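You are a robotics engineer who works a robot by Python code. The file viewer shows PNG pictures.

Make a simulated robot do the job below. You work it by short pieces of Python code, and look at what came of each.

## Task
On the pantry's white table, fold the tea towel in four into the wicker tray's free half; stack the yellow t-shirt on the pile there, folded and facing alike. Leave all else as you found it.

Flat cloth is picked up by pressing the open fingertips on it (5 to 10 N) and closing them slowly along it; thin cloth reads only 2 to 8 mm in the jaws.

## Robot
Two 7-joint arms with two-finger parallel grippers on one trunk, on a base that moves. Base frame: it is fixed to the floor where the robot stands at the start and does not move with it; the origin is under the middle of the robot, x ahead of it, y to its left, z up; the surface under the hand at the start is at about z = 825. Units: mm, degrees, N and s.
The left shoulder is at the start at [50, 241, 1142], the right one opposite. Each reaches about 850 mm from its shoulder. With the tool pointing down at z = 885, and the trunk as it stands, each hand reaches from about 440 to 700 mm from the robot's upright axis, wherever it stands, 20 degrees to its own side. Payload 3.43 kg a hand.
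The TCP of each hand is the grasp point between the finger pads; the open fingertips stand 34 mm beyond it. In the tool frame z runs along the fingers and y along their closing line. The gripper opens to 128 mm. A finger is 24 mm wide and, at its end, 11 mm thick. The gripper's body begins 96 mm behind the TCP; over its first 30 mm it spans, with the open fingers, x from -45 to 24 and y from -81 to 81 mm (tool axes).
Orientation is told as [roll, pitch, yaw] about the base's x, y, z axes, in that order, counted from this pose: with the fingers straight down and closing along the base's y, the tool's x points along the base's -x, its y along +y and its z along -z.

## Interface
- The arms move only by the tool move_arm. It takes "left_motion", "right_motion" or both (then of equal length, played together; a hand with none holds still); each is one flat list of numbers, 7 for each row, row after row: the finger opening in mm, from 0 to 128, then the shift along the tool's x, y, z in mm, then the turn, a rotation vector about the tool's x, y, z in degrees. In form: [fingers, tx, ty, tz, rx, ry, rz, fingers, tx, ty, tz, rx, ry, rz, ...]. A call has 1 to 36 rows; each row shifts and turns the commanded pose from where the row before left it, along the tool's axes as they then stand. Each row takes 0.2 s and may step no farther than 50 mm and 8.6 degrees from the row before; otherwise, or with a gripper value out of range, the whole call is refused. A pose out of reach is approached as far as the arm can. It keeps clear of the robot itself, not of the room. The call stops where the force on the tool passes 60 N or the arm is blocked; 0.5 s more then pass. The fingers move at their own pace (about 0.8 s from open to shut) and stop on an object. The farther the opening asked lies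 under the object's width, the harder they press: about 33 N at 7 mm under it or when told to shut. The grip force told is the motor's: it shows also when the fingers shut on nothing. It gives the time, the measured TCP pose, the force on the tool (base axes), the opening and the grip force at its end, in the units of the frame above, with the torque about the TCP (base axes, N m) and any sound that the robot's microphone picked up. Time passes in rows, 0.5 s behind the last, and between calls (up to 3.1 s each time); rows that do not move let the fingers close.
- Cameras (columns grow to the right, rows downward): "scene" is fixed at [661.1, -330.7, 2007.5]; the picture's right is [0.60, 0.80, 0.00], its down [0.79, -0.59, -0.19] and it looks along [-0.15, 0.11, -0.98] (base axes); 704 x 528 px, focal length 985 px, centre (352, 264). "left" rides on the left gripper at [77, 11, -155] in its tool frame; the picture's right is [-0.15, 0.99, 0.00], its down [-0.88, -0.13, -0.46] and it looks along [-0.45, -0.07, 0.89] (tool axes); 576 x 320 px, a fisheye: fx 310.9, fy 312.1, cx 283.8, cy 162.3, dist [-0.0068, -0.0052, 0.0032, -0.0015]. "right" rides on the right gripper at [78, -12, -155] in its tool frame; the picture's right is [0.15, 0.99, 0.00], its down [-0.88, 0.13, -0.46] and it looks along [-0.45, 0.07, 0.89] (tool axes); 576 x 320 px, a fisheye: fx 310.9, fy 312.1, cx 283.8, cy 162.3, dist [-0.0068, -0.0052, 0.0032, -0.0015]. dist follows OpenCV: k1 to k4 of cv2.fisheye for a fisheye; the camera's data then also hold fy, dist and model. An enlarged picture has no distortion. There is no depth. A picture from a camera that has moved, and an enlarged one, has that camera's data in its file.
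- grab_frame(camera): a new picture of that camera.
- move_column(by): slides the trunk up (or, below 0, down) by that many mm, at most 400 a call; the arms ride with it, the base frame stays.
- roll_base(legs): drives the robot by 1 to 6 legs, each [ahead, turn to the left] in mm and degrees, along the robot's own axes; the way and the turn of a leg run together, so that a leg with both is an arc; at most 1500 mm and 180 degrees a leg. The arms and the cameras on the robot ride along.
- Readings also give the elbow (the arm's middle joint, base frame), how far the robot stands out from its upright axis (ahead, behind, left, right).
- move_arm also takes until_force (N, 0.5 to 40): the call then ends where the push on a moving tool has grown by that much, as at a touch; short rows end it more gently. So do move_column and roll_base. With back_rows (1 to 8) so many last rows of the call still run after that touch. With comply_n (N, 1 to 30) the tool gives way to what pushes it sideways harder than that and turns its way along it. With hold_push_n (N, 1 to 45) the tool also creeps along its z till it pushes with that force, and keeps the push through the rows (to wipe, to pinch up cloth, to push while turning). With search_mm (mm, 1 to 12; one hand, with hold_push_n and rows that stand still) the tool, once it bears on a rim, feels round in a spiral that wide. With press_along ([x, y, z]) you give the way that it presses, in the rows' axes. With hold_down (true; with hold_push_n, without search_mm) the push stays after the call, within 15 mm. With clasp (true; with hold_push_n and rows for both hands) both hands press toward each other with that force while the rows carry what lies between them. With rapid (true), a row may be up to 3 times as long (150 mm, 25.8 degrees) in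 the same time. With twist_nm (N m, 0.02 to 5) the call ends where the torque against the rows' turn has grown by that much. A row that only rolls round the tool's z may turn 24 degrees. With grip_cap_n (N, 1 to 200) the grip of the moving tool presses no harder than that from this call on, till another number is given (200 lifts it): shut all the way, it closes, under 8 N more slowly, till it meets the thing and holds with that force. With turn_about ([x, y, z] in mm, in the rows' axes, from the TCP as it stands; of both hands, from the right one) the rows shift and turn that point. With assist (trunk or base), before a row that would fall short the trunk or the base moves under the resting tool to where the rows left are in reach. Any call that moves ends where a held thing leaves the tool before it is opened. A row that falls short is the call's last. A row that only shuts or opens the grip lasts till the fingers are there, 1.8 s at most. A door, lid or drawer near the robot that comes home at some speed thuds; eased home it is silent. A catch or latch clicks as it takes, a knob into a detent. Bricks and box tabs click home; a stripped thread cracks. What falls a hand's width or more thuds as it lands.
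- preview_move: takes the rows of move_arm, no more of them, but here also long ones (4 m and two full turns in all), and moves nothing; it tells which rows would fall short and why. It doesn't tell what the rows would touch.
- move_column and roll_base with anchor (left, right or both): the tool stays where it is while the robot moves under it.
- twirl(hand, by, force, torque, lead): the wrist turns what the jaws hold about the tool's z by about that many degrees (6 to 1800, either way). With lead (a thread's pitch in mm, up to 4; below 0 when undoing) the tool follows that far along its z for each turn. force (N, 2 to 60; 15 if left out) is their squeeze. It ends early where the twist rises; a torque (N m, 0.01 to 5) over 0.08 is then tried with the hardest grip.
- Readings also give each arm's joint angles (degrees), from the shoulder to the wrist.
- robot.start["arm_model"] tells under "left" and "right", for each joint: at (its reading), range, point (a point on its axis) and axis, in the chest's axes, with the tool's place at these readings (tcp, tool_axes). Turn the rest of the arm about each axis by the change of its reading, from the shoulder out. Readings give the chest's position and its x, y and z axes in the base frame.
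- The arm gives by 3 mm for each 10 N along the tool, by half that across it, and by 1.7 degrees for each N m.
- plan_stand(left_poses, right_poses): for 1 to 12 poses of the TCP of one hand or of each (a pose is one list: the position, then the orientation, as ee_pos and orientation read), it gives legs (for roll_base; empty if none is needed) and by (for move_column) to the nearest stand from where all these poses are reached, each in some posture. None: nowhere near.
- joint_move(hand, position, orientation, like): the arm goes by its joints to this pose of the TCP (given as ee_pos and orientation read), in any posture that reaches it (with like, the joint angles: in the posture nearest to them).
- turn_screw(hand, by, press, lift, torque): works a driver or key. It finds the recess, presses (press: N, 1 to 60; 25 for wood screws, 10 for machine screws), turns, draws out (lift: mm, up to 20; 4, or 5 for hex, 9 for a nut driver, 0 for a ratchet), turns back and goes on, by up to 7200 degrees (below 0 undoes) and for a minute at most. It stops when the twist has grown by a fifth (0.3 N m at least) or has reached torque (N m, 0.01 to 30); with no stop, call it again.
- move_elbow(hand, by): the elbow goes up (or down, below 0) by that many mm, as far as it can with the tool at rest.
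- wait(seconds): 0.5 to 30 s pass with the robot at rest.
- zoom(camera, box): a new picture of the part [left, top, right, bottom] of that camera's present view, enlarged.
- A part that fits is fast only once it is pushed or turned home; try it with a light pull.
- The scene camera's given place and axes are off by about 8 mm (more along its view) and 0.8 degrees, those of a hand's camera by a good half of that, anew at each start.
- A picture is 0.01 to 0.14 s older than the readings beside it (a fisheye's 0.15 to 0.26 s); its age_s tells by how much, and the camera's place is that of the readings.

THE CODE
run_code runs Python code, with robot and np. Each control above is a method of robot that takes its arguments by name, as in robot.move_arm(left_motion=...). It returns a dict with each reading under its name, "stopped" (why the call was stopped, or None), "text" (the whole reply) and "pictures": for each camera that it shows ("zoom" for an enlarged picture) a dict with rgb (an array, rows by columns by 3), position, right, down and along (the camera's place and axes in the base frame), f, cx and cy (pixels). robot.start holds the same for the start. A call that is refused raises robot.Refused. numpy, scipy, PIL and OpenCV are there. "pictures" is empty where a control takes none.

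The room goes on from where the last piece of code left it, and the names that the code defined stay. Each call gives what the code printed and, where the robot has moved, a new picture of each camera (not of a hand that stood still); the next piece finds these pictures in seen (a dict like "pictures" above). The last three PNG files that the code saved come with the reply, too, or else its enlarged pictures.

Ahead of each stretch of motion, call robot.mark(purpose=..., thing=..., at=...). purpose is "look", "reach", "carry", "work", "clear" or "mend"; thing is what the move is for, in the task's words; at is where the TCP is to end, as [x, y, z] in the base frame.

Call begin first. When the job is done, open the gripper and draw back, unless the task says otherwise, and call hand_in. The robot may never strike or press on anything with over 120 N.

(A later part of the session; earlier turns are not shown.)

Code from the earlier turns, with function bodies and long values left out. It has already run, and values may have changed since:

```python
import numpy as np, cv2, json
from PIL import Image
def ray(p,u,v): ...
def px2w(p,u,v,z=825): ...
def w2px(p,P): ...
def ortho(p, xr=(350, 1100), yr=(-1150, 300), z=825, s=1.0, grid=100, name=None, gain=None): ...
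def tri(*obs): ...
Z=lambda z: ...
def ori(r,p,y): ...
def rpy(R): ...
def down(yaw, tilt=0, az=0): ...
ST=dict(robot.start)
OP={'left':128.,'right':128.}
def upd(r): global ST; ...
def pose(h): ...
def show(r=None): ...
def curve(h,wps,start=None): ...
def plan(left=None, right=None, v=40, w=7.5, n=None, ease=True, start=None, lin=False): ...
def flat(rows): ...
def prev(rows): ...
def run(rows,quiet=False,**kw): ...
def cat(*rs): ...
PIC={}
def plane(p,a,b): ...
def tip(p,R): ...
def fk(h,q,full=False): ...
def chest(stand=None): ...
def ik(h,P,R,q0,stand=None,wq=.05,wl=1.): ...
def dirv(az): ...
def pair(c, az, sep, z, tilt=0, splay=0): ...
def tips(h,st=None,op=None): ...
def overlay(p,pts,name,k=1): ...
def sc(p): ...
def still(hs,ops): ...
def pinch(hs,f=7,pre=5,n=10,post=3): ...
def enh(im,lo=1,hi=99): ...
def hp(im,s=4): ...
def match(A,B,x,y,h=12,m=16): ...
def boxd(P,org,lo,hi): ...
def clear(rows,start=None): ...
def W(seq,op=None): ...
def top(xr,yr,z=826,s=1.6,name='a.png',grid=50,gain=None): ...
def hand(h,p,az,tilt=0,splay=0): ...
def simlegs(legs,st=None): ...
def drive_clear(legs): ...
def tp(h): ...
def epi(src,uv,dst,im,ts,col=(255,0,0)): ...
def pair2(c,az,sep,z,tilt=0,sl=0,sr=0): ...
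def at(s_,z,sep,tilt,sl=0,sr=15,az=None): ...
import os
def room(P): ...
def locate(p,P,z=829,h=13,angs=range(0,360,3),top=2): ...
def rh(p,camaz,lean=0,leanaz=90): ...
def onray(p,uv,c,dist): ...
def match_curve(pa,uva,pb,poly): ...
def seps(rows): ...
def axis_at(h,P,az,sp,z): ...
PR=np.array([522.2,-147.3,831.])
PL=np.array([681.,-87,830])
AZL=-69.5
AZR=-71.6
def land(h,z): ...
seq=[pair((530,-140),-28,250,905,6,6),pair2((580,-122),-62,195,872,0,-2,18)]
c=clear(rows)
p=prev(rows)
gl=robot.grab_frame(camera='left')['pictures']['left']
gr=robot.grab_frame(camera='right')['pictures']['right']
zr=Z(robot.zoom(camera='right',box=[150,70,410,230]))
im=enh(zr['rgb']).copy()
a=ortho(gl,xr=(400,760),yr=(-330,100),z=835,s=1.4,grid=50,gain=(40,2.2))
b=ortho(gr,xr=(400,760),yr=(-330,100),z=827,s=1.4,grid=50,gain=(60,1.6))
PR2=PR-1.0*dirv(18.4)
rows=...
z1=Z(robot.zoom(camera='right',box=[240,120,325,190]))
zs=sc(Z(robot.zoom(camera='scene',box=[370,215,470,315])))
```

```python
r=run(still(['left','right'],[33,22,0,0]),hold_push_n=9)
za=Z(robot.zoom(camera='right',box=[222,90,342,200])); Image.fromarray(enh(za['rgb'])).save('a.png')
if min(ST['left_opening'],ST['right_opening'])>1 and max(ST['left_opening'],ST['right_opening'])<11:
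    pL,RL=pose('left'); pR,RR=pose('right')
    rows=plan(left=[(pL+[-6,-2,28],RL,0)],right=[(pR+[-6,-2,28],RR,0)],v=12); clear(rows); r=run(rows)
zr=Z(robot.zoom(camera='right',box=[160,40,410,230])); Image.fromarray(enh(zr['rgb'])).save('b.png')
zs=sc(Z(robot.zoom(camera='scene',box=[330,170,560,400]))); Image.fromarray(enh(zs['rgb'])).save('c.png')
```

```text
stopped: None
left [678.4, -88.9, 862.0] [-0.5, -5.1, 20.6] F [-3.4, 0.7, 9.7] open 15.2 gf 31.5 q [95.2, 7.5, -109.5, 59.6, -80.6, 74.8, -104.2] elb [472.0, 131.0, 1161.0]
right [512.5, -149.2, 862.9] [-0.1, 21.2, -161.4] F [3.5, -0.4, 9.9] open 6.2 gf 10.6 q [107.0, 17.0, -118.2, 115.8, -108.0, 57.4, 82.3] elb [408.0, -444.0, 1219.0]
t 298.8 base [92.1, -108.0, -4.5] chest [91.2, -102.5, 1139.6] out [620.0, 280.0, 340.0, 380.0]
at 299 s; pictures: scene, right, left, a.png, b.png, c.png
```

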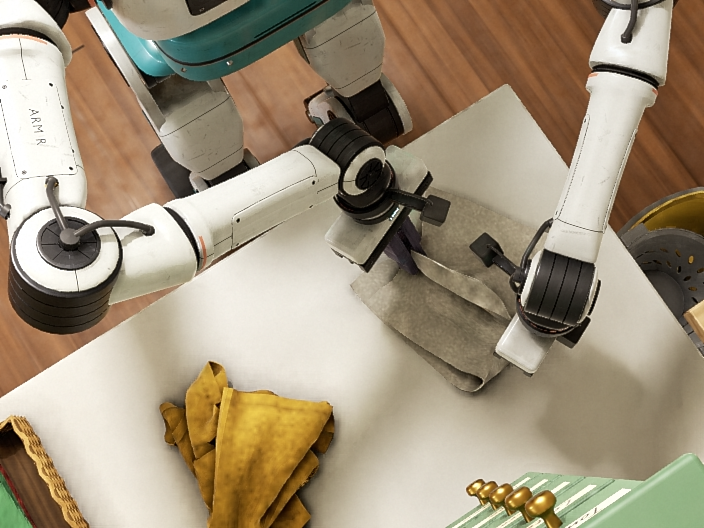

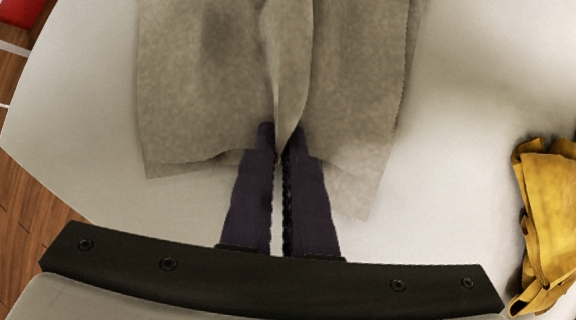

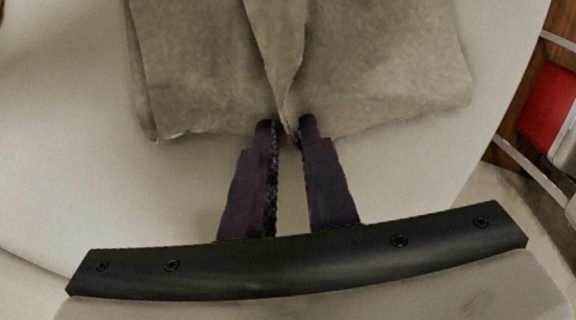

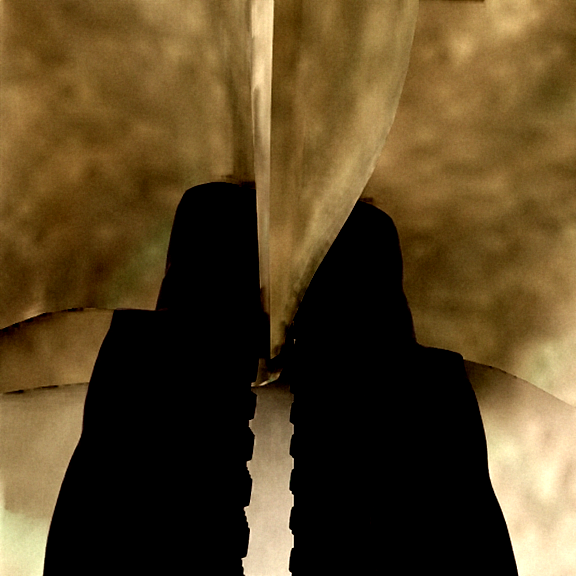

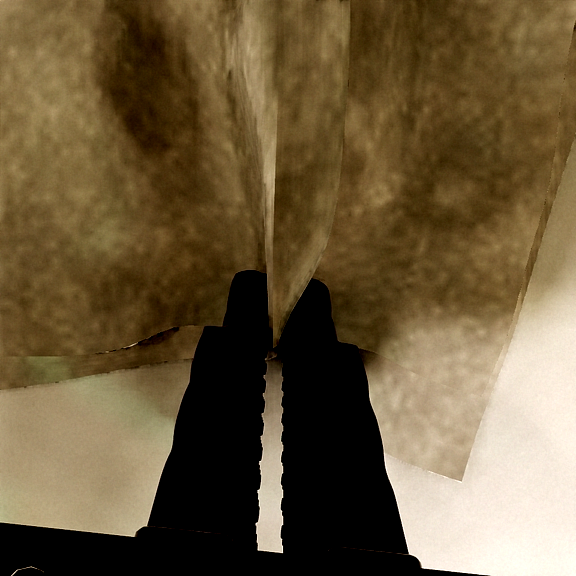

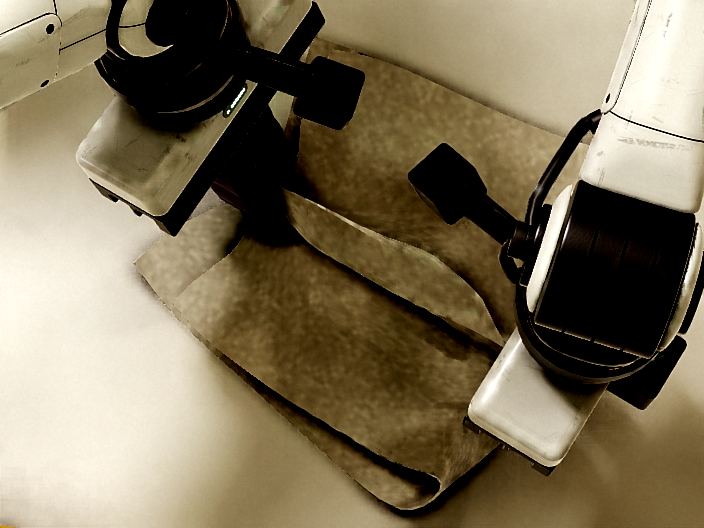

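```python
import inspect
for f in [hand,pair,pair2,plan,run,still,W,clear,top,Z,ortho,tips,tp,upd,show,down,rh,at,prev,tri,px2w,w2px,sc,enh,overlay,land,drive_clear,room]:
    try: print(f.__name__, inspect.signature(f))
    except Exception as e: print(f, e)
show()
L=robot.grab_frame(camera='left'); R_=robot.grab_frame(camera='right')
from PIL import Image
a=L['pictures']['left']['rgb']; b=R_['pictures']['right']['rgb']
im=np.vstack([a,b]); Image.fromarray(im).resize((1152,1280),Image.LANCZOS).save('both.png')
top((400,800),(-300,100),830,2.0,'t.png',1.0)
```

```text
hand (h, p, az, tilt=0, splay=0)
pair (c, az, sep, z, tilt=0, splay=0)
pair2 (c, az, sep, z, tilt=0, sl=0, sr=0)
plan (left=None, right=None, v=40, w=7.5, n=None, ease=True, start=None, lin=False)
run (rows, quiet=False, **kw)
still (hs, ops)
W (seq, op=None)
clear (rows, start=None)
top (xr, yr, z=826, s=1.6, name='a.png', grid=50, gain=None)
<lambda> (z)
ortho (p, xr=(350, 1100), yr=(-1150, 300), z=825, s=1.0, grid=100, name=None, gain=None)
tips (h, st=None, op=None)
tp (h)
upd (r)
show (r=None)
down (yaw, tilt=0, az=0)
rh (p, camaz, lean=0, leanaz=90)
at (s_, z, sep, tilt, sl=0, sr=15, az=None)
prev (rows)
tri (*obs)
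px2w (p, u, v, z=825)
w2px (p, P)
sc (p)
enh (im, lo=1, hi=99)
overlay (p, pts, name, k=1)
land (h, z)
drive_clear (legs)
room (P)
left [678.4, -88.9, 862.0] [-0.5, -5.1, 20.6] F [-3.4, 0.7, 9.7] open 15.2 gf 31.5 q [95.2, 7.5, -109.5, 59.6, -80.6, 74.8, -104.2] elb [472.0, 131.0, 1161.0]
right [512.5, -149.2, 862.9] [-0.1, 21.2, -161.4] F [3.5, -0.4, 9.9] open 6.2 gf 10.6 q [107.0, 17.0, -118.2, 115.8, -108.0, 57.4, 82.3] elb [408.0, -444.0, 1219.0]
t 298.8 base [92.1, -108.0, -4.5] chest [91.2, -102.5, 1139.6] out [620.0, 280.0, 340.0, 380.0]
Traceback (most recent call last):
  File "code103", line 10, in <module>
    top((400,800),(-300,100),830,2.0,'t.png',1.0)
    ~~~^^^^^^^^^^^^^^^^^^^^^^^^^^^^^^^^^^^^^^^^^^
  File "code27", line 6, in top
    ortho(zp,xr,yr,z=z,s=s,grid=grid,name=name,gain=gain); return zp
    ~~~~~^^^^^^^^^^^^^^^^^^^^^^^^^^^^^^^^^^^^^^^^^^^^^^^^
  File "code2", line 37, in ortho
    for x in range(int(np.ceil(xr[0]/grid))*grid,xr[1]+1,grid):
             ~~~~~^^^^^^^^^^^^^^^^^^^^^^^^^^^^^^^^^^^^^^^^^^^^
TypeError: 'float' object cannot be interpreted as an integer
at 299 s; pictures: both.png
```

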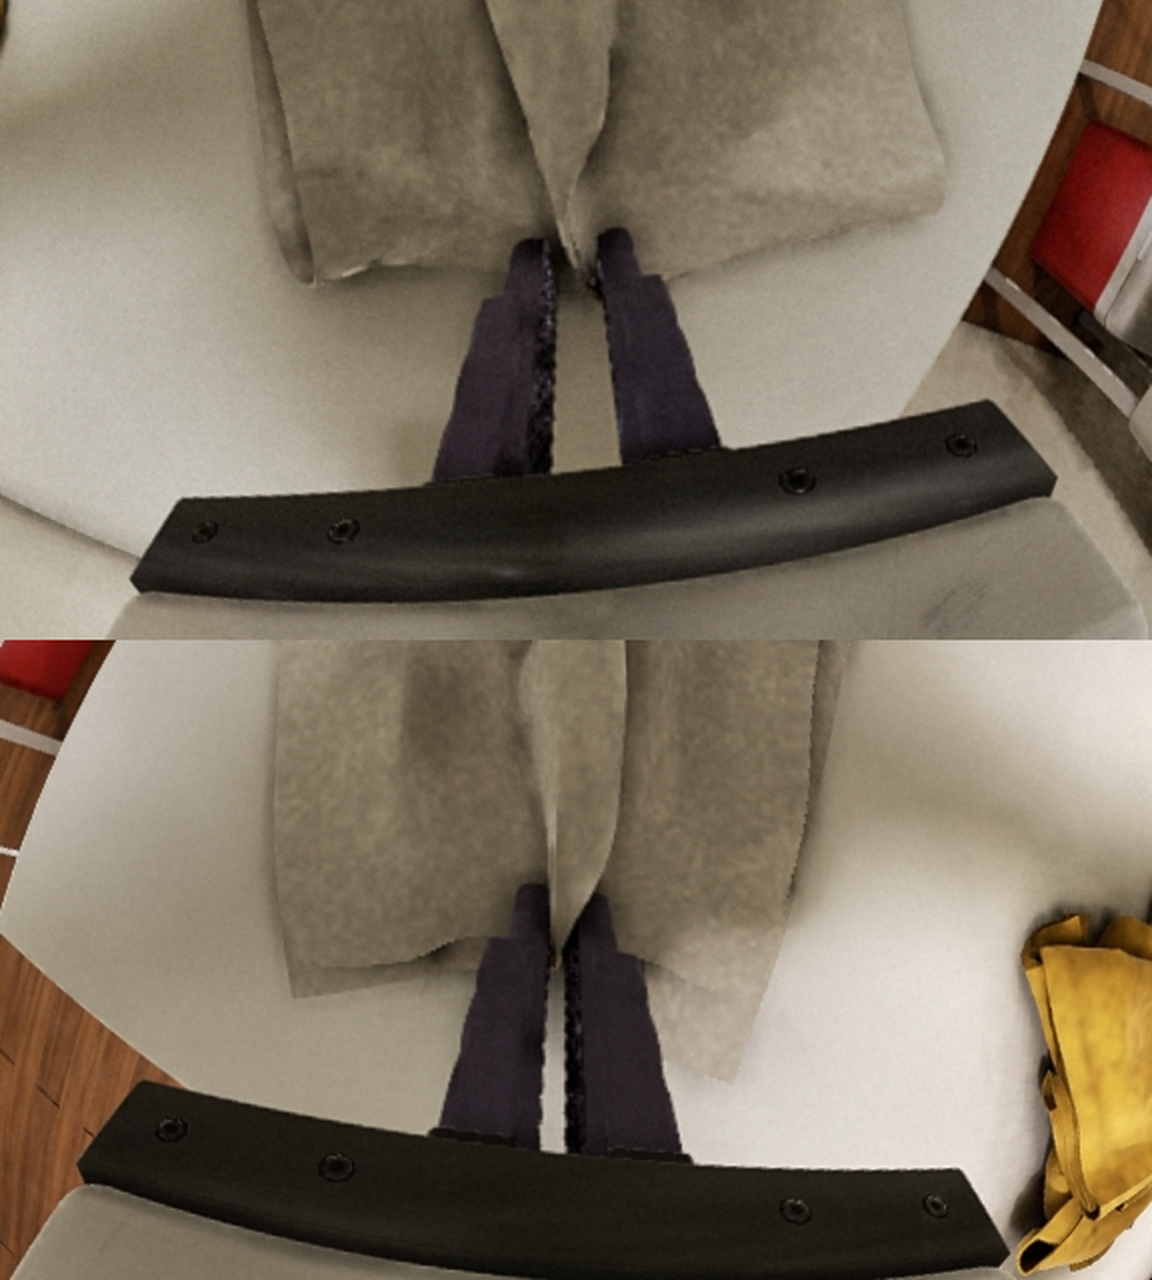

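```python
z1=robot.zoom(camera='left',box=[225,85,345,185]); 
z2=robot.zoom(camera='right',box=[220,95,340,195]); 
a=Z(z1)['rgb']; b=Z(z2)['rgb']; print(a.shape,b.shape)
Image.fromarray(np.hstack([enh(a) if isinstance(enh(a),np.ndarray) else np.array(enh(a)), enh(b) if isinstance(enh(b),np.ndarray) else np.array(enh(b))])).save('both.png')
zp=top((400,800),(-350,100),830,2.0,'t.png')
```

```text
(576, 576, 3) (576, 576, 3)
at 299 s; pictures: both.png, t.png
```

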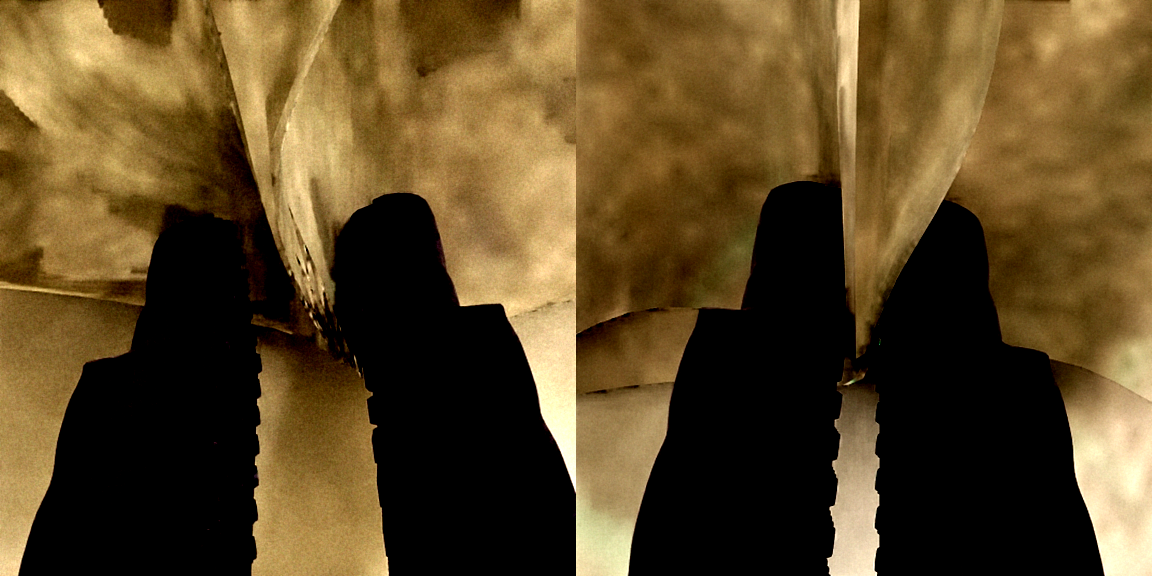

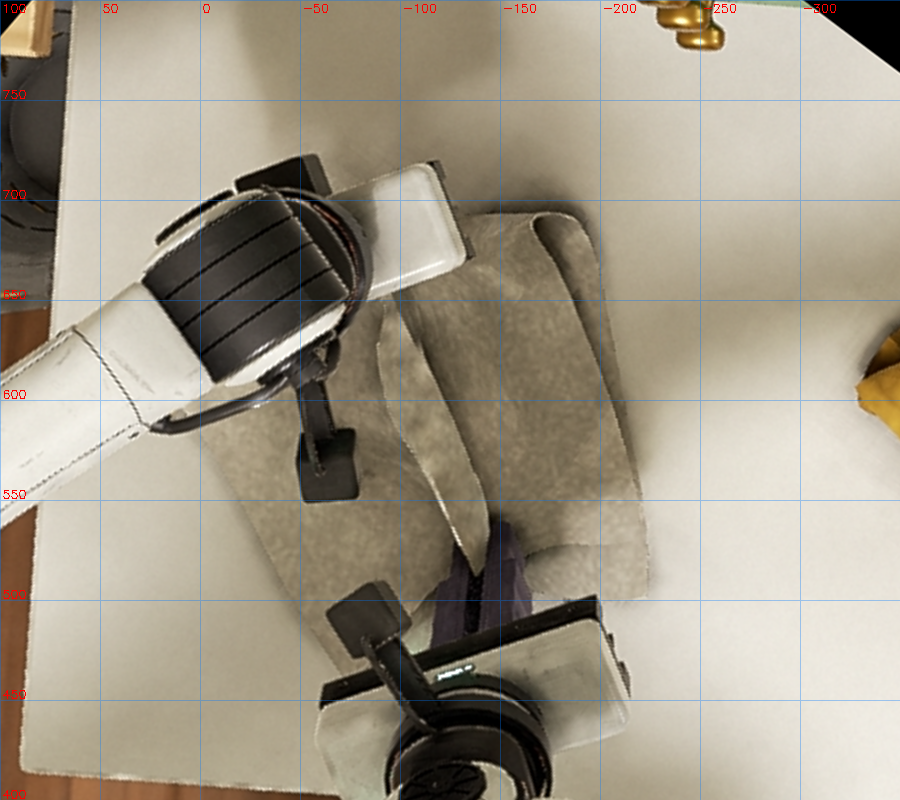

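```python
print(pair((515,-122),-20,168,1000,25,8))
print(hand('left',(681,-87,828),-69.5,0,-5))
print(W([pair((515,-122),-20,168,1000,25,8)],0))
print(tp('left'),tp('right'), OP)
print(pose('left'))
```

```text
{'left': (array([ 531.97703431,  -33.75263497, 1030.51458051]), Rotation.from_matrix(array([[-0.39396162, -0.85165074,  0.3456664 ],
                            [-0.91043097,  0.30997552, -0.2739172 ],
                            [ 0.12613367, -0.42261826, -0.89748766]]))), 'right': (array([ 471.28084996, -200.51403091, 1030.51458051]), Rotation.from_matrix(array([[ 0.28342164,  0.85165074,  0.44086641],
                            [ 0.95066423, -0.30997552, -0.01235733],
                            [ 0.12613367,  0.42261826, -0.89748766]])))}
(array([678.22436375, -88.03776787, 861.87061974]), Rotation.from_matrix(array([[-9.33107869e-01, -3.50207381e-01,  8.16363604e-02],
                            [-3.48874736e-01,  9.36672189e-01,  3.05225844e-02],
                            [-8.71557427e-02,  1.38777878e-17, -9.96194698e-01]])))
{'left': [(array([ 531.97703431,  -33.75263497, 1030.51458051]), Rotation.from_matrix(array([[-0.39396162, -0.85165074,  0.3456664 ],
                            [-0.91043097,  0.30997552, -0.2739172 ],
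                            [ 0.12613367, -0.42261826, -0.89748766]])), 0)], 'right': [(array([ 471.28084996, -200.51403091, 1030.51458051]), Rotation.from_matrix(array([[ 0.28342164,  0.85165074,  0.44086641],
                            [ 0.95066423, -0.30997552, -0.01235733],
                            [ 0.12613367,  0.42261826, -0.89748766]])), 0)]}
[681.33343651 -88.11436308 828.13589327] [ 524.13409052 -145.22208451  831.20103904] {'left': 0.0, 'right': 0.0}
(array([678.4, -88.9, 862. ]), Rotation.from_matrix(array([[-0.93235374, -0.35110211,  0.08627754],
                            [-0.35044873,  0.93629683,  0.02310697],
                            [-0.0888943 , -0.00869199, -0.99600314]])))
at 299 s; pictures: none, as the robot has not moved
```

```python
robot.mark(purpose='work',thing='tea towel',at=[666,-93,897])
Lw=hand('left',(669,-92.5,863),-70,0,-3); Rw=hand('right',(513,-149.3,865),-70.5,0,18)
rows=plan(left=[(*Lw,0)],right=[(*Rw,0)],v=10)
print(len(rows['left_motion'])//7 if 'left_motion' in rows else rows.keys(), clear(rows))
r=run(rows)
```

```text
CLEAR {'left': (35, 5, 'body low', 948), 'right': (215, 5, 'body low', 937)}
dict_keys(['left', 'right']) {'left': (35, 5, 'body low', 948), 'right': (215, 5, 'body low', 937)}
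stopped: None
left [667.7, -93.1, 891.8] [0.2, -3.0, 20.0] F [-1.5, 0.3, -0.9] open 4.3 gf 33.2 q [97.9, 7.9, -107.5, 60.7, -77.9, 79.1, -104.6] elb [470.0, 133.0, 1176.0]
right [503.2, -154.0, 892.2] [-0.1, 17.1, -160.4] F [1.7, -0.1, 0.6] open 4.7 gf 32.6 q [110.3, 18.8, -114.6, 115.9, -97.4, 60.3, 74.7] elb [400.0, -452.0, 1235.0]
t 300.3 base [92.1, -108.1, -4.5] chest [92.6, -102.6, 1139.5] out [620.0, 280.0, 340.0, 390.0]
at 301 s; pictures: scene, right, left
```

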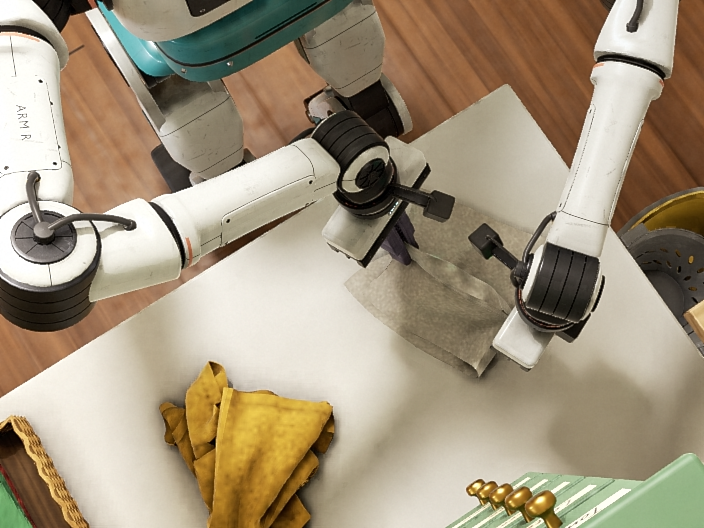

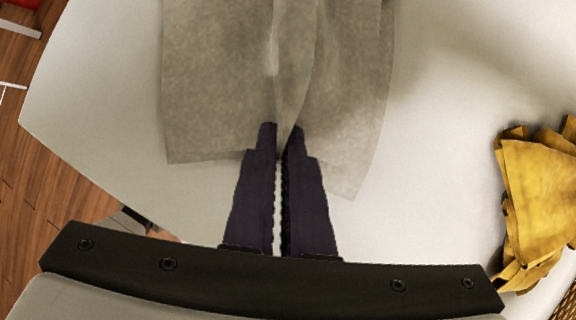

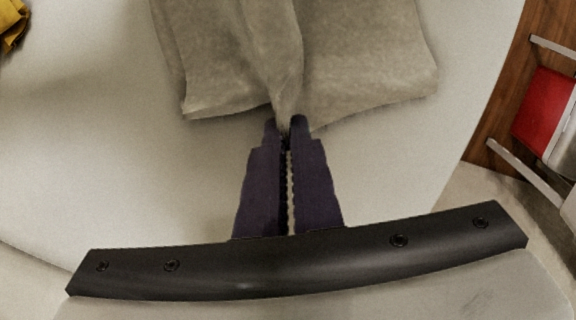

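```python
z2=robot.zoom(camera='right',box=[150,60,410,230]); 
b=Z(z2)['rgb']; Image.fromarray(np.clip((b.astype(float)-40)*1.6,0,255).astype('uint8')).resize((b.shape[1]*2,b.shape[0]*2)).save('b.png')
z1=robot.zoom(camera='left',box=[160,20,450,190]); 
b=Z(z1)['rgb']; Image.fromarray(np.clip((b.astype(float)-30)*1.8,0,255).astype('uint8')).resize((b.shape[1]*2,b.shape[0]*2)).save('c.png')
zp=top((420,740),(-280,40),830,2.6,'t.png')
```

```text
at 301 s; pictures: b.png, c.png, t.png
```

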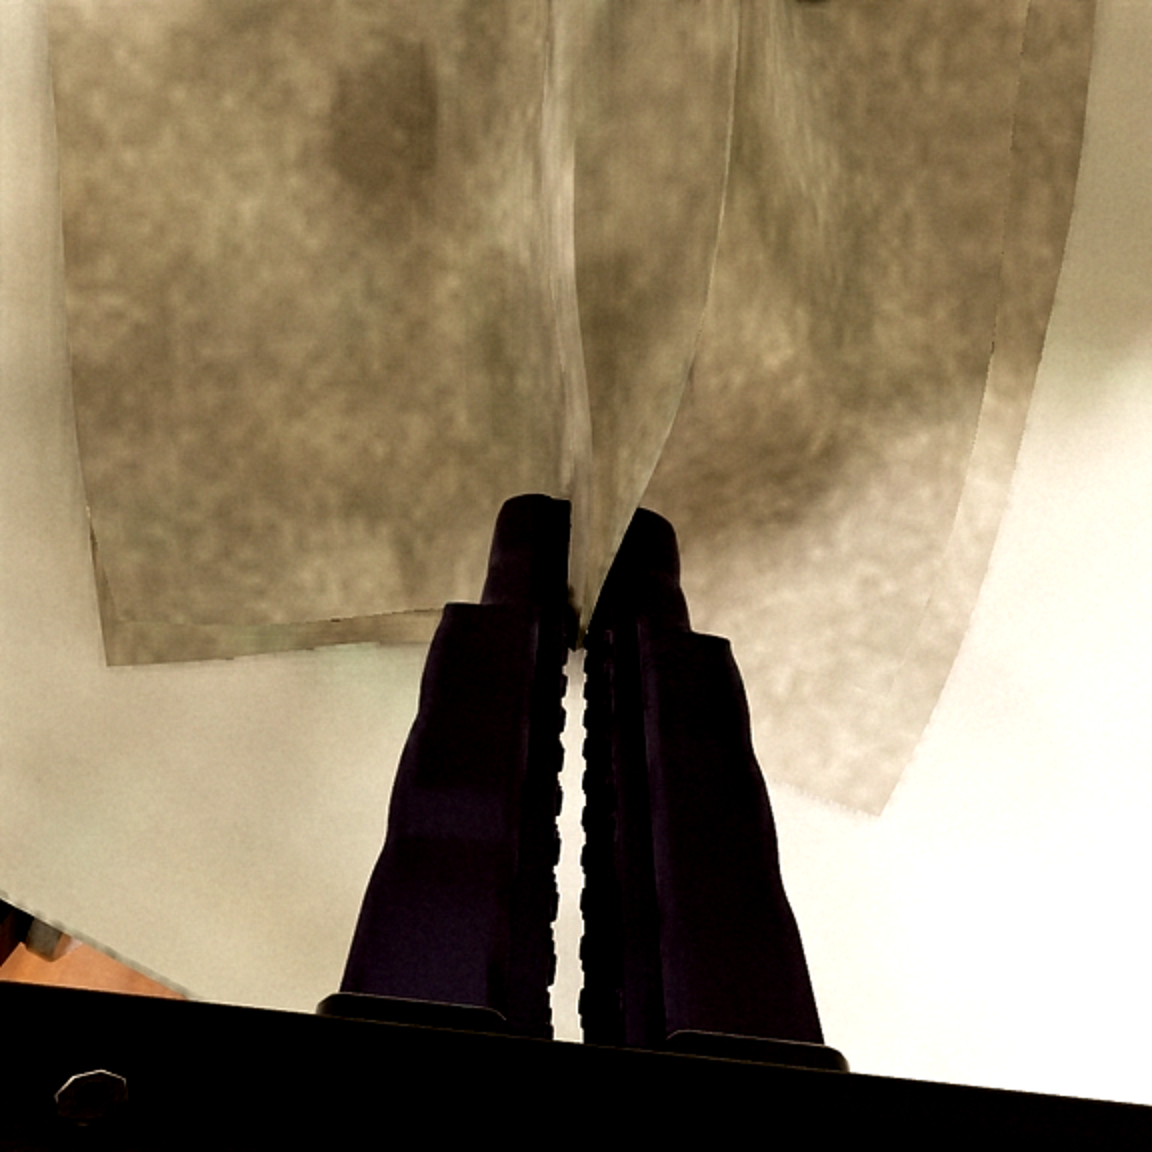

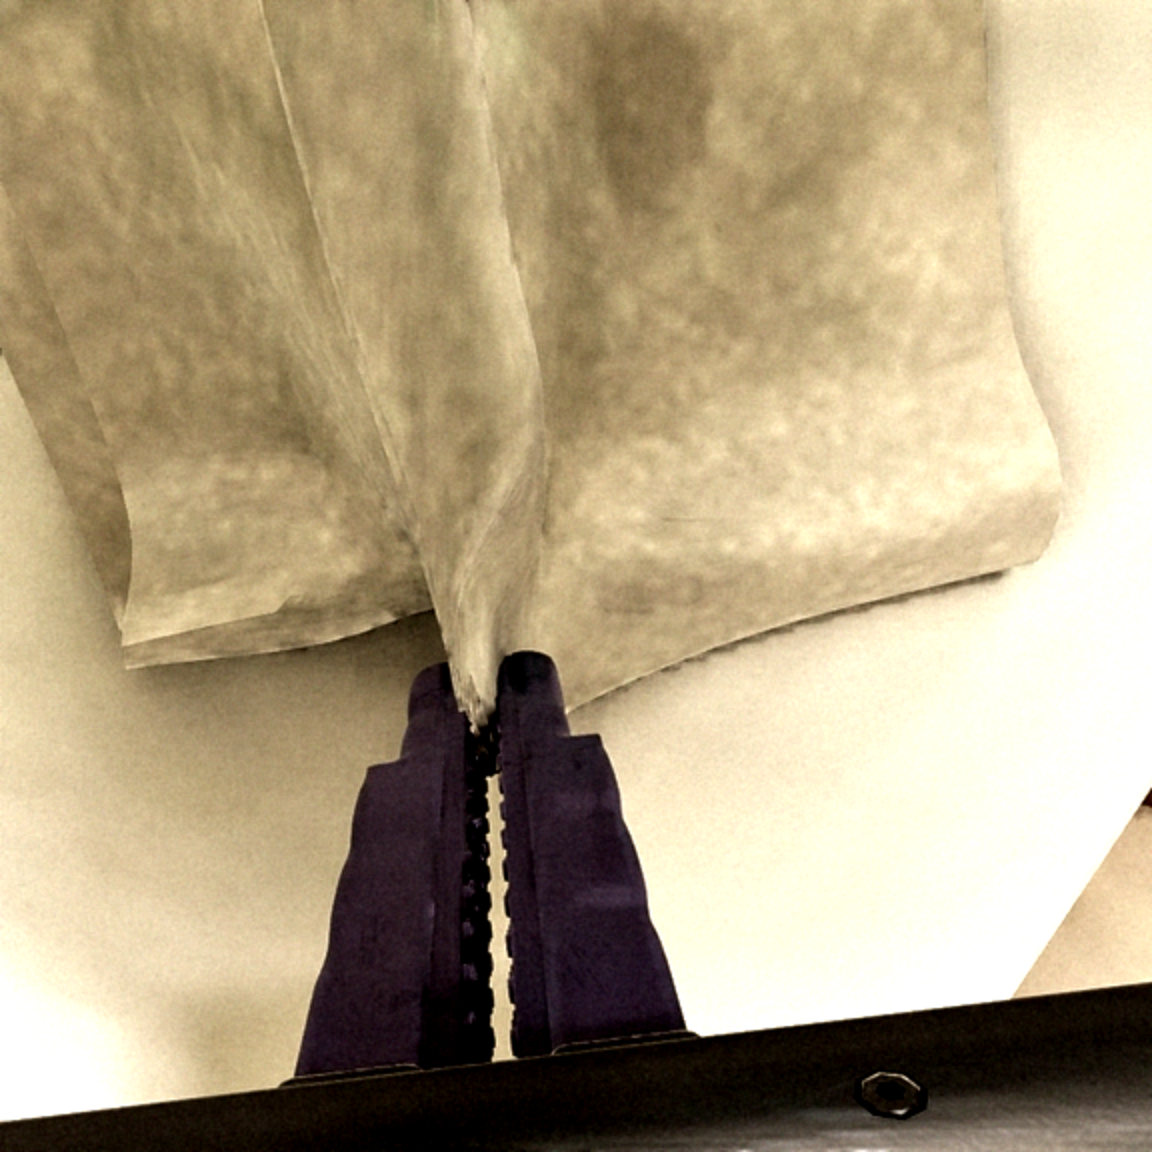

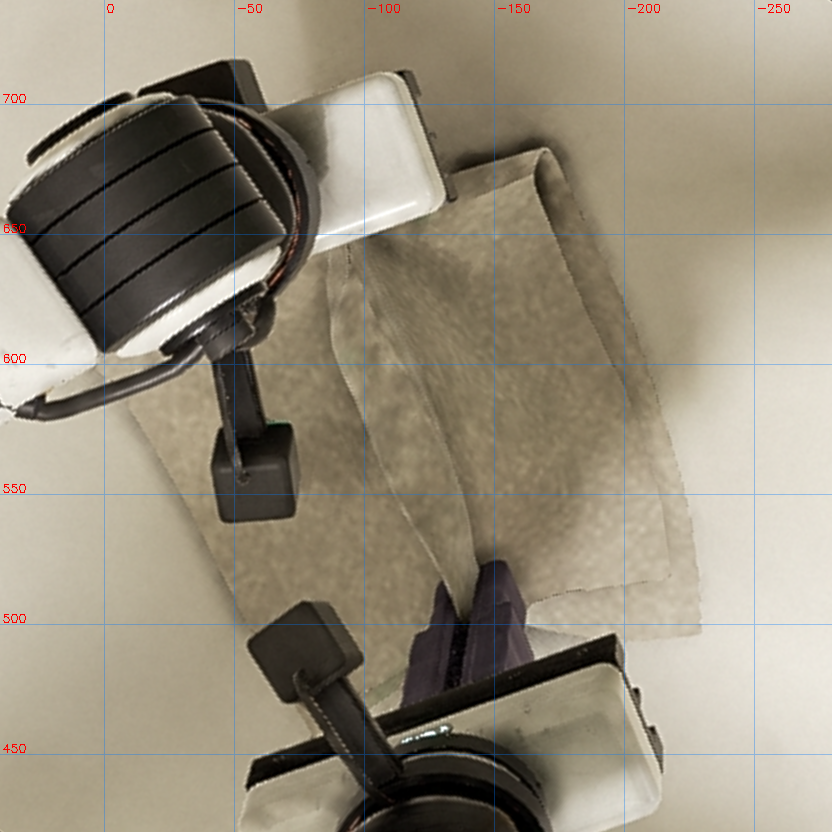

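```python
c=(tp('left')+tp('right'))/2; print(c, np.linalg.norm(tp('left')-tp('right')))
seq=[pair2((566,-128),-66,168,925,0,2,14)]
rows=plan(**W(seq,0),v=16)
print(clear(rows), seps(rows) if 0 else '', prev(rows)['text'][:200])
robot.mark(purpose='work',thing='tea towel',at=[float(x) for x in seq[-1]['left'][0]])
r=run(rows)
```

```text
[ 590.96484291 -121.48517457  858.77494483] 167.20423239886605
CLEAR {'left': (27, 3, 'body low', 982), 'right': (213, 1, 'body low', 973)}
PREVIEW 6 every row is in reach
{'left': (27, 3, 'body low', 982), 'right': (213, 1, 'body low', 973)}  every row is in reach
stopped: None
left [644.0, -93.1, 959.2] [0.0, 2.1, 23.8] F [-1.2, 0.8, -0.2] open 4.3 gf 33.4 q [103.3, 10.2, -102.9, 62.7, -71.5, 87.4, -101.1] elb [465.0, 146.0, 1205.0]
right [482.5, -165.6, 958.5] [-0.2, 13.9, -156.3] F [2.8, 0.6, 0.6] open 4.7 gf 33.4 q [117.4, 23.6, -108.2, 117.9, -83.0, 66.4, 63.5] elb [376.0, -474.0, 1267.0]
t 302.1 base [92.1, -108.1, -4.5] chest [92.7, -102.7, 1138.6] out [600.0, 280.0, 350.0, 410.0]
at 303 s; pictures: scene, right, left
```

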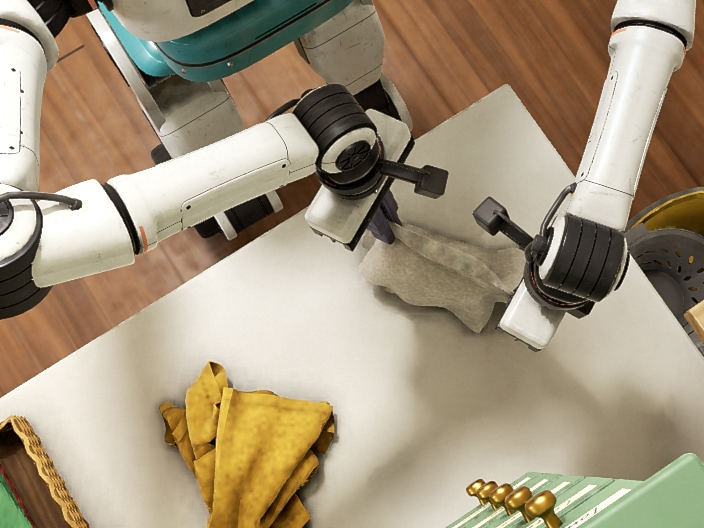

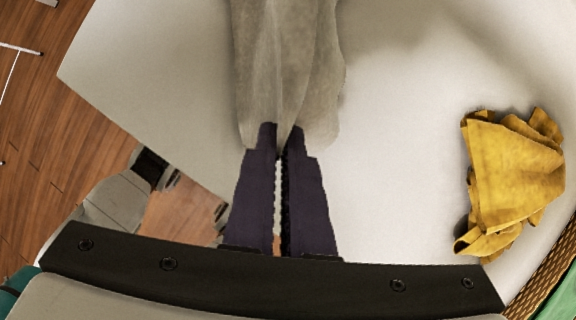

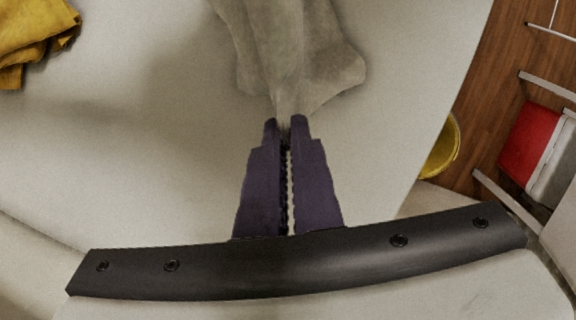

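```python
seq=[pair2((535,-128),-45,168,985,10,6,10),pair((515,-122),-20,168,1045,25,8)]
rows=plan(**W(seq,0),v=24,w=6)
print(clear(rows), prev(rows)['text'][:200]); print(seps(rows))
robot.mark(purpose='carry',thing='tea towel',at=[float(x) for x in seq[-1]['left'][0]])
r=run(rows)
```

```text
CLEAR {'left': (30, 0, 'body low', 1048), 'right': (219, 0, 'body low', 1043)}
PREVIEW 11 every row is in reach
{'left': (30, 0, 'body low', 1048), 'right': (219, 0, 'body low', 1043)} every row is in reach
[171. 171. 172. 172. 171. 170. 170. 170. 171. 171. 171.]
stopped: None
left [531.2, -33.7, 1075.1] [-25.2, 7.2, 66.6] F [0.6, -1.4, -3.2] open 3.9 gf 32.8 q [124.4, 44.5, -99.0, 120.0, -78.7, 71.7, -30.7] elb [373.0, 321.0, 1270.0]
right [470.4, -199.2, 1075.5] [25.3, 7.2, -106.4] F [1.8, 2.0, -0.1] open 4.3 gf 32.8 q [130.9, 28.1, -98.0, 124.1, -79.9, 80.8, 18.2] elb [328.0, -492.0, 1323.0]
t 305.4 base [92.1, -108.0, -4.5] chest [92.7, -102.6, 1139.6] out [460.0, 280.0, 510.0, 430.0]
at 306 s; pictures: scene, right, left
```

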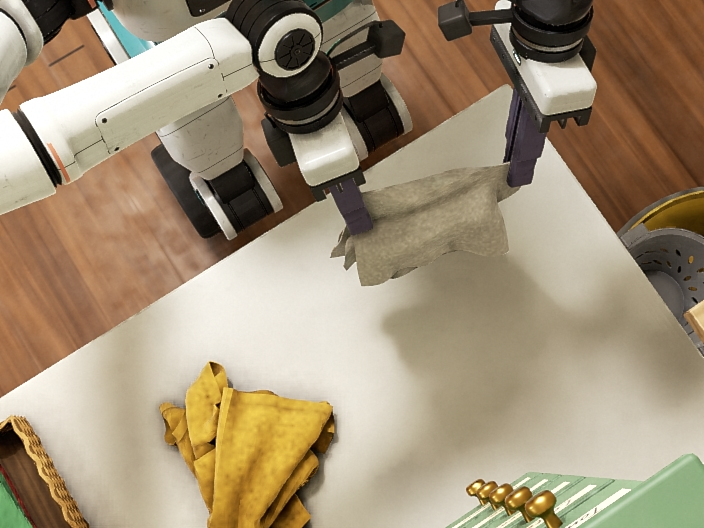

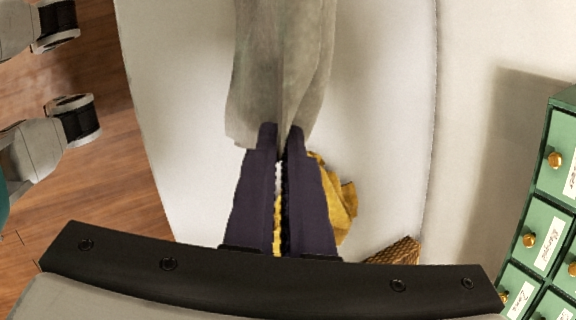

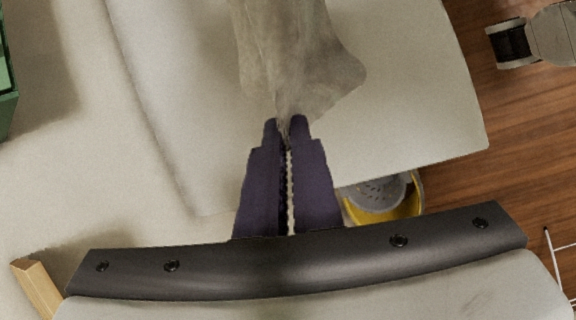

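```python
z=robot.zoom(camera='scene',box=[315,135,545,305]); zp=Z(z)
b=zp['rgb']; Image.fromarray(np.clip((b.astype(float)-50)*1.7,0,255).astype('uint8')).resize((int(b.shape[1]*1.6),int(b.shape[0]*1.6))).save('a.png')
PIC['hang2']=zp
z2=robot.zoom(camera='right',box=[190,0,380,190]); zr=Z(z2)
b=zr['rgb']; Image.fromarray(np.clip((b.astype(float)-30)*1.6,0,255).astype('uint8')).save('b.png')
z2=robot.zoom(camera='left',box=[190,0,400,190]); zl=Z(z2)
b=zl['rgb']; Image.fromarray(np.clip((b.astype(float)-30)*1.8,0,255).astype('uint8')).save('c.png')
print(tp('left'),tp('right'))
```

```text
[ 542.95456151  -42.98795746 1044.57846449] [ 485.42673961 -199.60662132 1045.00357798]
at 306 s; pictures: a.png, b.png, c.png
```

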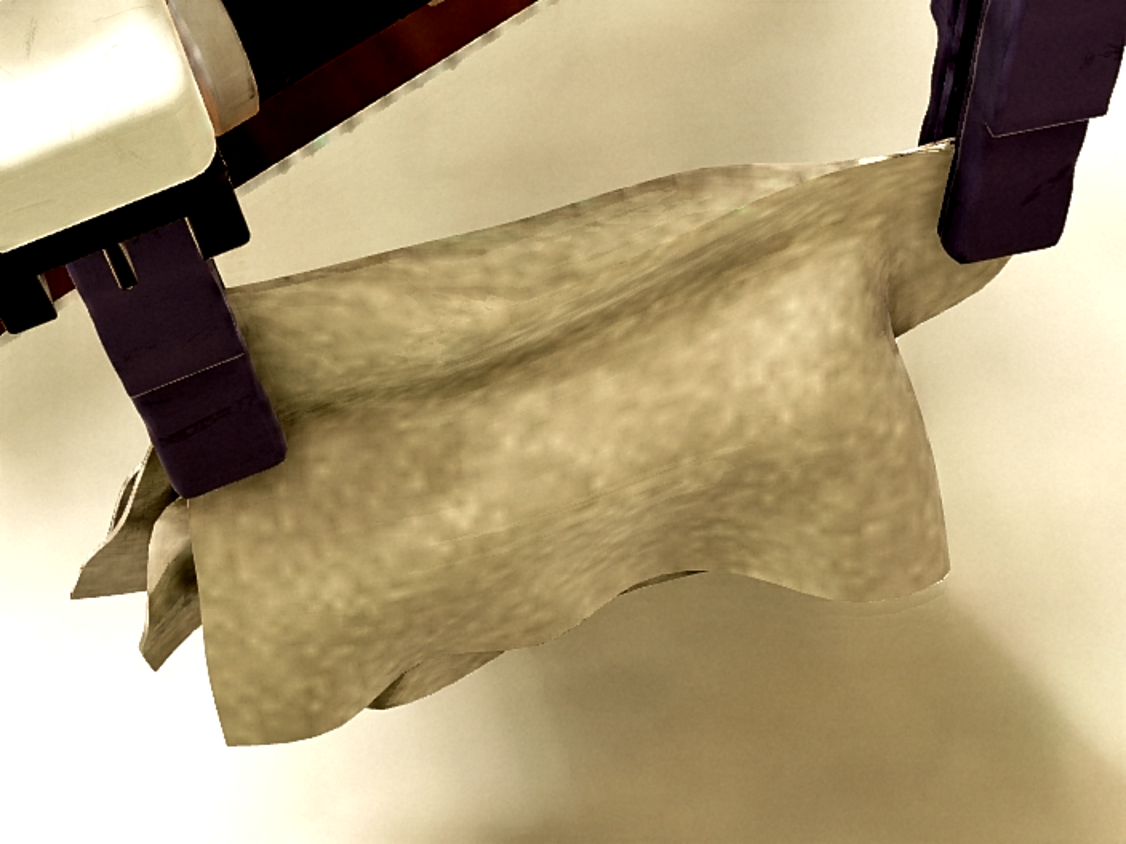

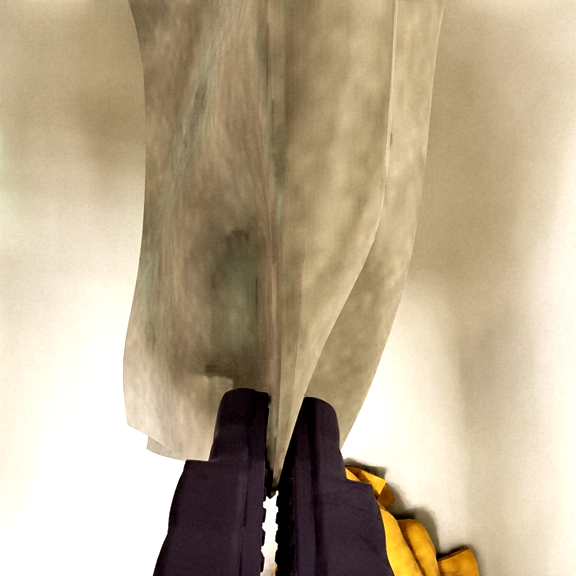

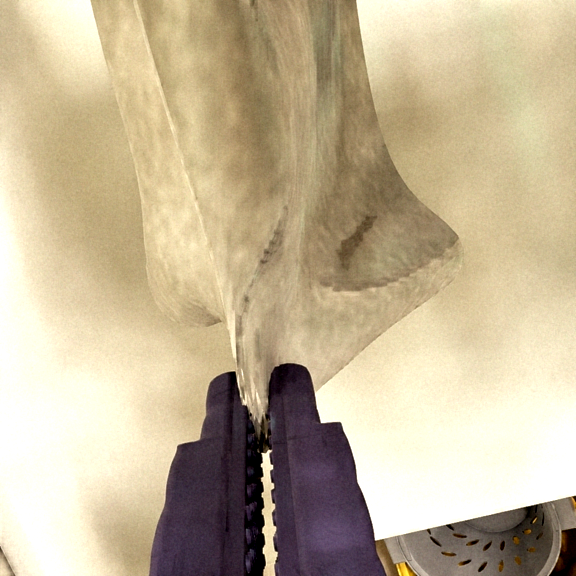

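```python
legs=[[0,-84],[440,0],[0,64]]
print(drive_clear(legs)); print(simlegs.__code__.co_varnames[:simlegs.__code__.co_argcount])
try: print(simlegs(legs))
except Exception as e: print(e)
# hang length by triangulation
P=tri((sc(PIC['hang2']),947/1.6,577/1.6),(zl,175,315)); print(P)
P=tri((sc(PIC['hang2']),72/1.6,598/1.6),(zr,147,448)); print(P)
```

```text
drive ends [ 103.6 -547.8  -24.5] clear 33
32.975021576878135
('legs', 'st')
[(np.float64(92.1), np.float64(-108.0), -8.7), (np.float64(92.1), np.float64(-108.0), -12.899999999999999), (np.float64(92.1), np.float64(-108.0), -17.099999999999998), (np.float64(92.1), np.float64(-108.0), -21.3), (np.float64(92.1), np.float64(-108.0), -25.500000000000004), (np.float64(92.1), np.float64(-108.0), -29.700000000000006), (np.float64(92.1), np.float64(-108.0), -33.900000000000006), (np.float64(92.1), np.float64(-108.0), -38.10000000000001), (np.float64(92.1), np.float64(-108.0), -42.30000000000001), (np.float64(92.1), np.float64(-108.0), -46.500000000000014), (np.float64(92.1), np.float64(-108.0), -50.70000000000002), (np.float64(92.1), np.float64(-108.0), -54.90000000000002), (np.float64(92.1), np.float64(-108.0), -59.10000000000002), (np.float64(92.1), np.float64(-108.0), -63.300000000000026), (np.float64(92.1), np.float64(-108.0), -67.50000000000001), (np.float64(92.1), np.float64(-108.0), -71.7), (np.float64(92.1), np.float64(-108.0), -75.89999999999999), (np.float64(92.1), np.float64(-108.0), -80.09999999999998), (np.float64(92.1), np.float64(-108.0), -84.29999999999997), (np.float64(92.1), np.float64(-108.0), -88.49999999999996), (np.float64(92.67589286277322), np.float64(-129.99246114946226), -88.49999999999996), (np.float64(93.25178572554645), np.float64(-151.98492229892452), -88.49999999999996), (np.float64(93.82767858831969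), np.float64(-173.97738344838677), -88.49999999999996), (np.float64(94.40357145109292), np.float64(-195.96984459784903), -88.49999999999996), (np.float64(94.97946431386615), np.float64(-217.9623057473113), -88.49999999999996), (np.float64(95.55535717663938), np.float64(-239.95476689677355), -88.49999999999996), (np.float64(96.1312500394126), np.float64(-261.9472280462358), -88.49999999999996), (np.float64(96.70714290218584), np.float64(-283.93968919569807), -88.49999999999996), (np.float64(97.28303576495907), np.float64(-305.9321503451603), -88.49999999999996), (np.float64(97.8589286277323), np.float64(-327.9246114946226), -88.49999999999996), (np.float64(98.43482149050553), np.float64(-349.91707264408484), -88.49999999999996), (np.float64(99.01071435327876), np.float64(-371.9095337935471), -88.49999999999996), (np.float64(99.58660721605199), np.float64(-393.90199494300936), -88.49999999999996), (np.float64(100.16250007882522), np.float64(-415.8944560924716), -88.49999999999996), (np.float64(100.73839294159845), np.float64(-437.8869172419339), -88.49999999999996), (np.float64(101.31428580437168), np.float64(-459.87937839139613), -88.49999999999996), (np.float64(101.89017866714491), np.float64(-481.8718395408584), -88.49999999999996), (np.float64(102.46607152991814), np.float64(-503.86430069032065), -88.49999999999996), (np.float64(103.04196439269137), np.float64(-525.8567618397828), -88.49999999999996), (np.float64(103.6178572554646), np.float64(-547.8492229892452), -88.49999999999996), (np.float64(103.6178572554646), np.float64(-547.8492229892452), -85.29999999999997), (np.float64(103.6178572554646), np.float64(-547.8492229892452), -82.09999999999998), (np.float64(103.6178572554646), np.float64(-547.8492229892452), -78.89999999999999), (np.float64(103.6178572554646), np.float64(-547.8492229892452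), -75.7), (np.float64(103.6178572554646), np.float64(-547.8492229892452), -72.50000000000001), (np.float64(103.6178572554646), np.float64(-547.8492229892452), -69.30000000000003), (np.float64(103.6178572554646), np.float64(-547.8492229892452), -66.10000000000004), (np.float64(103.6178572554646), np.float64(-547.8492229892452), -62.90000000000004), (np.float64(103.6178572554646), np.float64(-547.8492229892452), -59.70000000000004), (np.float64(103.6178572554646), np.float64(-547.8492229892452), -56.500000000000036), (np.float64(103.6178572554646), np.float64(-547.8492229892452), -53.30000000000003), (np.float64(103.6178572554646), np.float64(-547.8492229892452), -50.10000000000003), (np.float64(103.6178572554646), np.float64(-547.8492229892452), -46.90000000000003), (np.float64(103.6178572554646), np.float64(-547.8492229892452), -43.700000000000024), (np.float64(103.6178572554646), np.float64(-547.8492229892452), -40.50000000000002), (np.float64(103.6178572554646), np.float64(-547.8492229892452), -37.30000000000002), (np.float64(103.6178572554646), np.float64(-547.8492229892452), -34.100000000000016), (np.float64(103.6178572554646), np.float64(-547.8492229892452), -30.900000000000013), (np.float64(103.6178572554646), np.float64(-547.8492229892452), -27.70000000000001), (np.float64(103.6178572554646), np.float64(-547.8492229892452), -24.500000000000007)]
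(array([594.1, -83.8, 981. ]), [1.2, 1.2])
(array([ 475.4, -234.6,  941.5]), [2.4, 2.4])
at 306 s; pictures: none, as the robot has not moved
```

```python
legs=[[0,-85],[440,0],[0,65]]
print(drive_clear(legs))
robot.mark(purpose='carry',thing='tea towel',at=[535,-628,1075])
r=robot.roll_base(legs=legs); upd(r); print(r['stopped']); show()
```

```text
drive ends [  95.9 -548.   -24.5] clear 41
40.62423528381183
None
left [529.0, -630.5, 1074.3] [-25.2, 7.3, 46.6] F [1.1, -0.6, -2.4] open 3.9 gf 33.2 q [125.4, 44.3, -100.1, 120.0, -78.3, 71.0, -30.4] elb [502.0, -243.0, 1272.0]
right [414.2, -764.6, 1075.3] [25.4, 7.1, -126.9] F [2.1, -0.8, 1.5] open 4.3 gf 32.9 q [130.9, 28.1, -97.9, 124.0, -79.9, 80.9, 18.1] elb [179.0, -989.0, 1322.0]
t 315.3 base [91.7, -541.6, -24.9] chest [93.7, -542.0, 1138.7] out [460.0, 280.0, 510.0, 430.0]
at 315 s; pictures: scene, right, left
```

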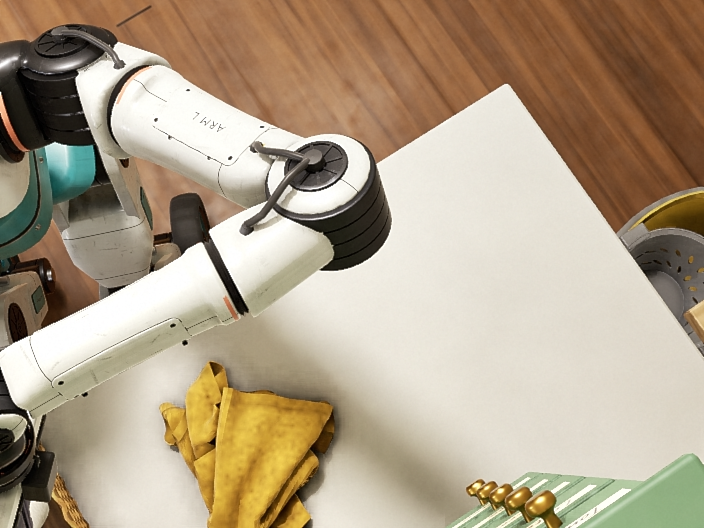

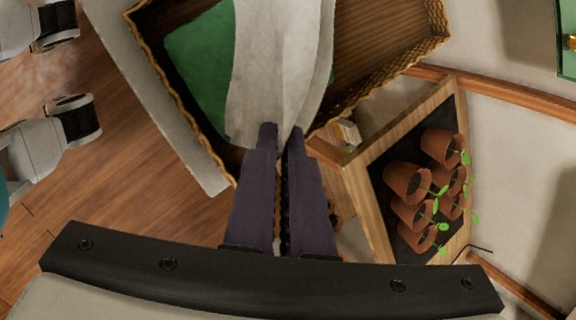

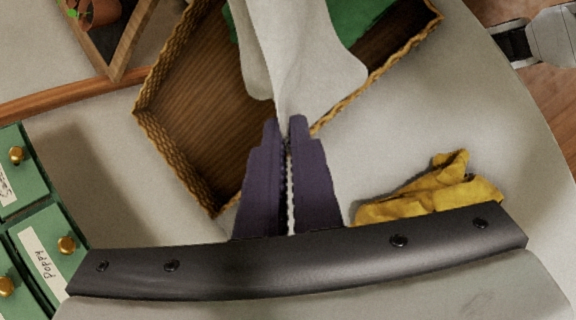

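```python
ortho(seen['left'],(360,900),(-960,-580),z=878,s=1.8,grid=50,name='a.png',gain=1.5)
ortho(seen['right'],(360,900),(-960,-580),z=878,s=1.8,grid=50,name='b.png',gain=1.5)
a=Image.open('a.png'); b=Image.open('b.png'); im=Image.new('RGB',(a.width*2,a.height)); im.paste(a,(0,0)); im.paste(b,(a.width,0)); im.save('ab.png')
import os; os.remove('a.png'); os.remove('b.png')
print(tri((seen['left'],132,113),(seen['right'],451,36)))
```

```text
Traceback (most recent call last):
  File "code113", line 1, in <module>
    ortho(seen['left'],(360,900),(-960,-580),z=878,s=1.8,grid=50,name='a.png',gain=1.5)
    ~~~~~^^^^^^^^^^^^^^^^^^^^^^^^^^^^^^^^^^^^^^^^^^^^^^^^^^^^^^^^^^^^^^^^^^^^^^^^^^^^^^
  File "code2", line 34, in ortho
    if gain: im=np.clip((im.astype(float)-gain[0])*gain[1],0,255).astype(np.uint8)
                                          ~~~~^^^
TypeError: 'float' object is not subscriptable
at 315 s; pictures: none, as the robot has not moved
```

```python
import os
ortho(seen['left'],(360,900),(-960,-580),z=878,s=1.8,grid=50,name='a.png',gain=(0,1.5))
ortho(seen['right'],(360,900),(-960,-580),z=878,s=1.8,grid=50,name='b.png',gain=(0,1.5))
a=Image.open('a.png').copy(); b=Image.open('b.png').copy(); im=Image.new('RGB',(a.width*2,a.height)); im.paste(a,(0,0)); im.paste(b,(a.width,0)); im.save('ab.png')
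os.remove('a.png'); os.remove('b.png')
print(tri((seen['left'],132,113),(seen['right'],451,36)))
```

```text
(array([ 879.9, -935. ,  842.4]), [2.0, 2.0])
at 315 s; pictures: ab.png
```

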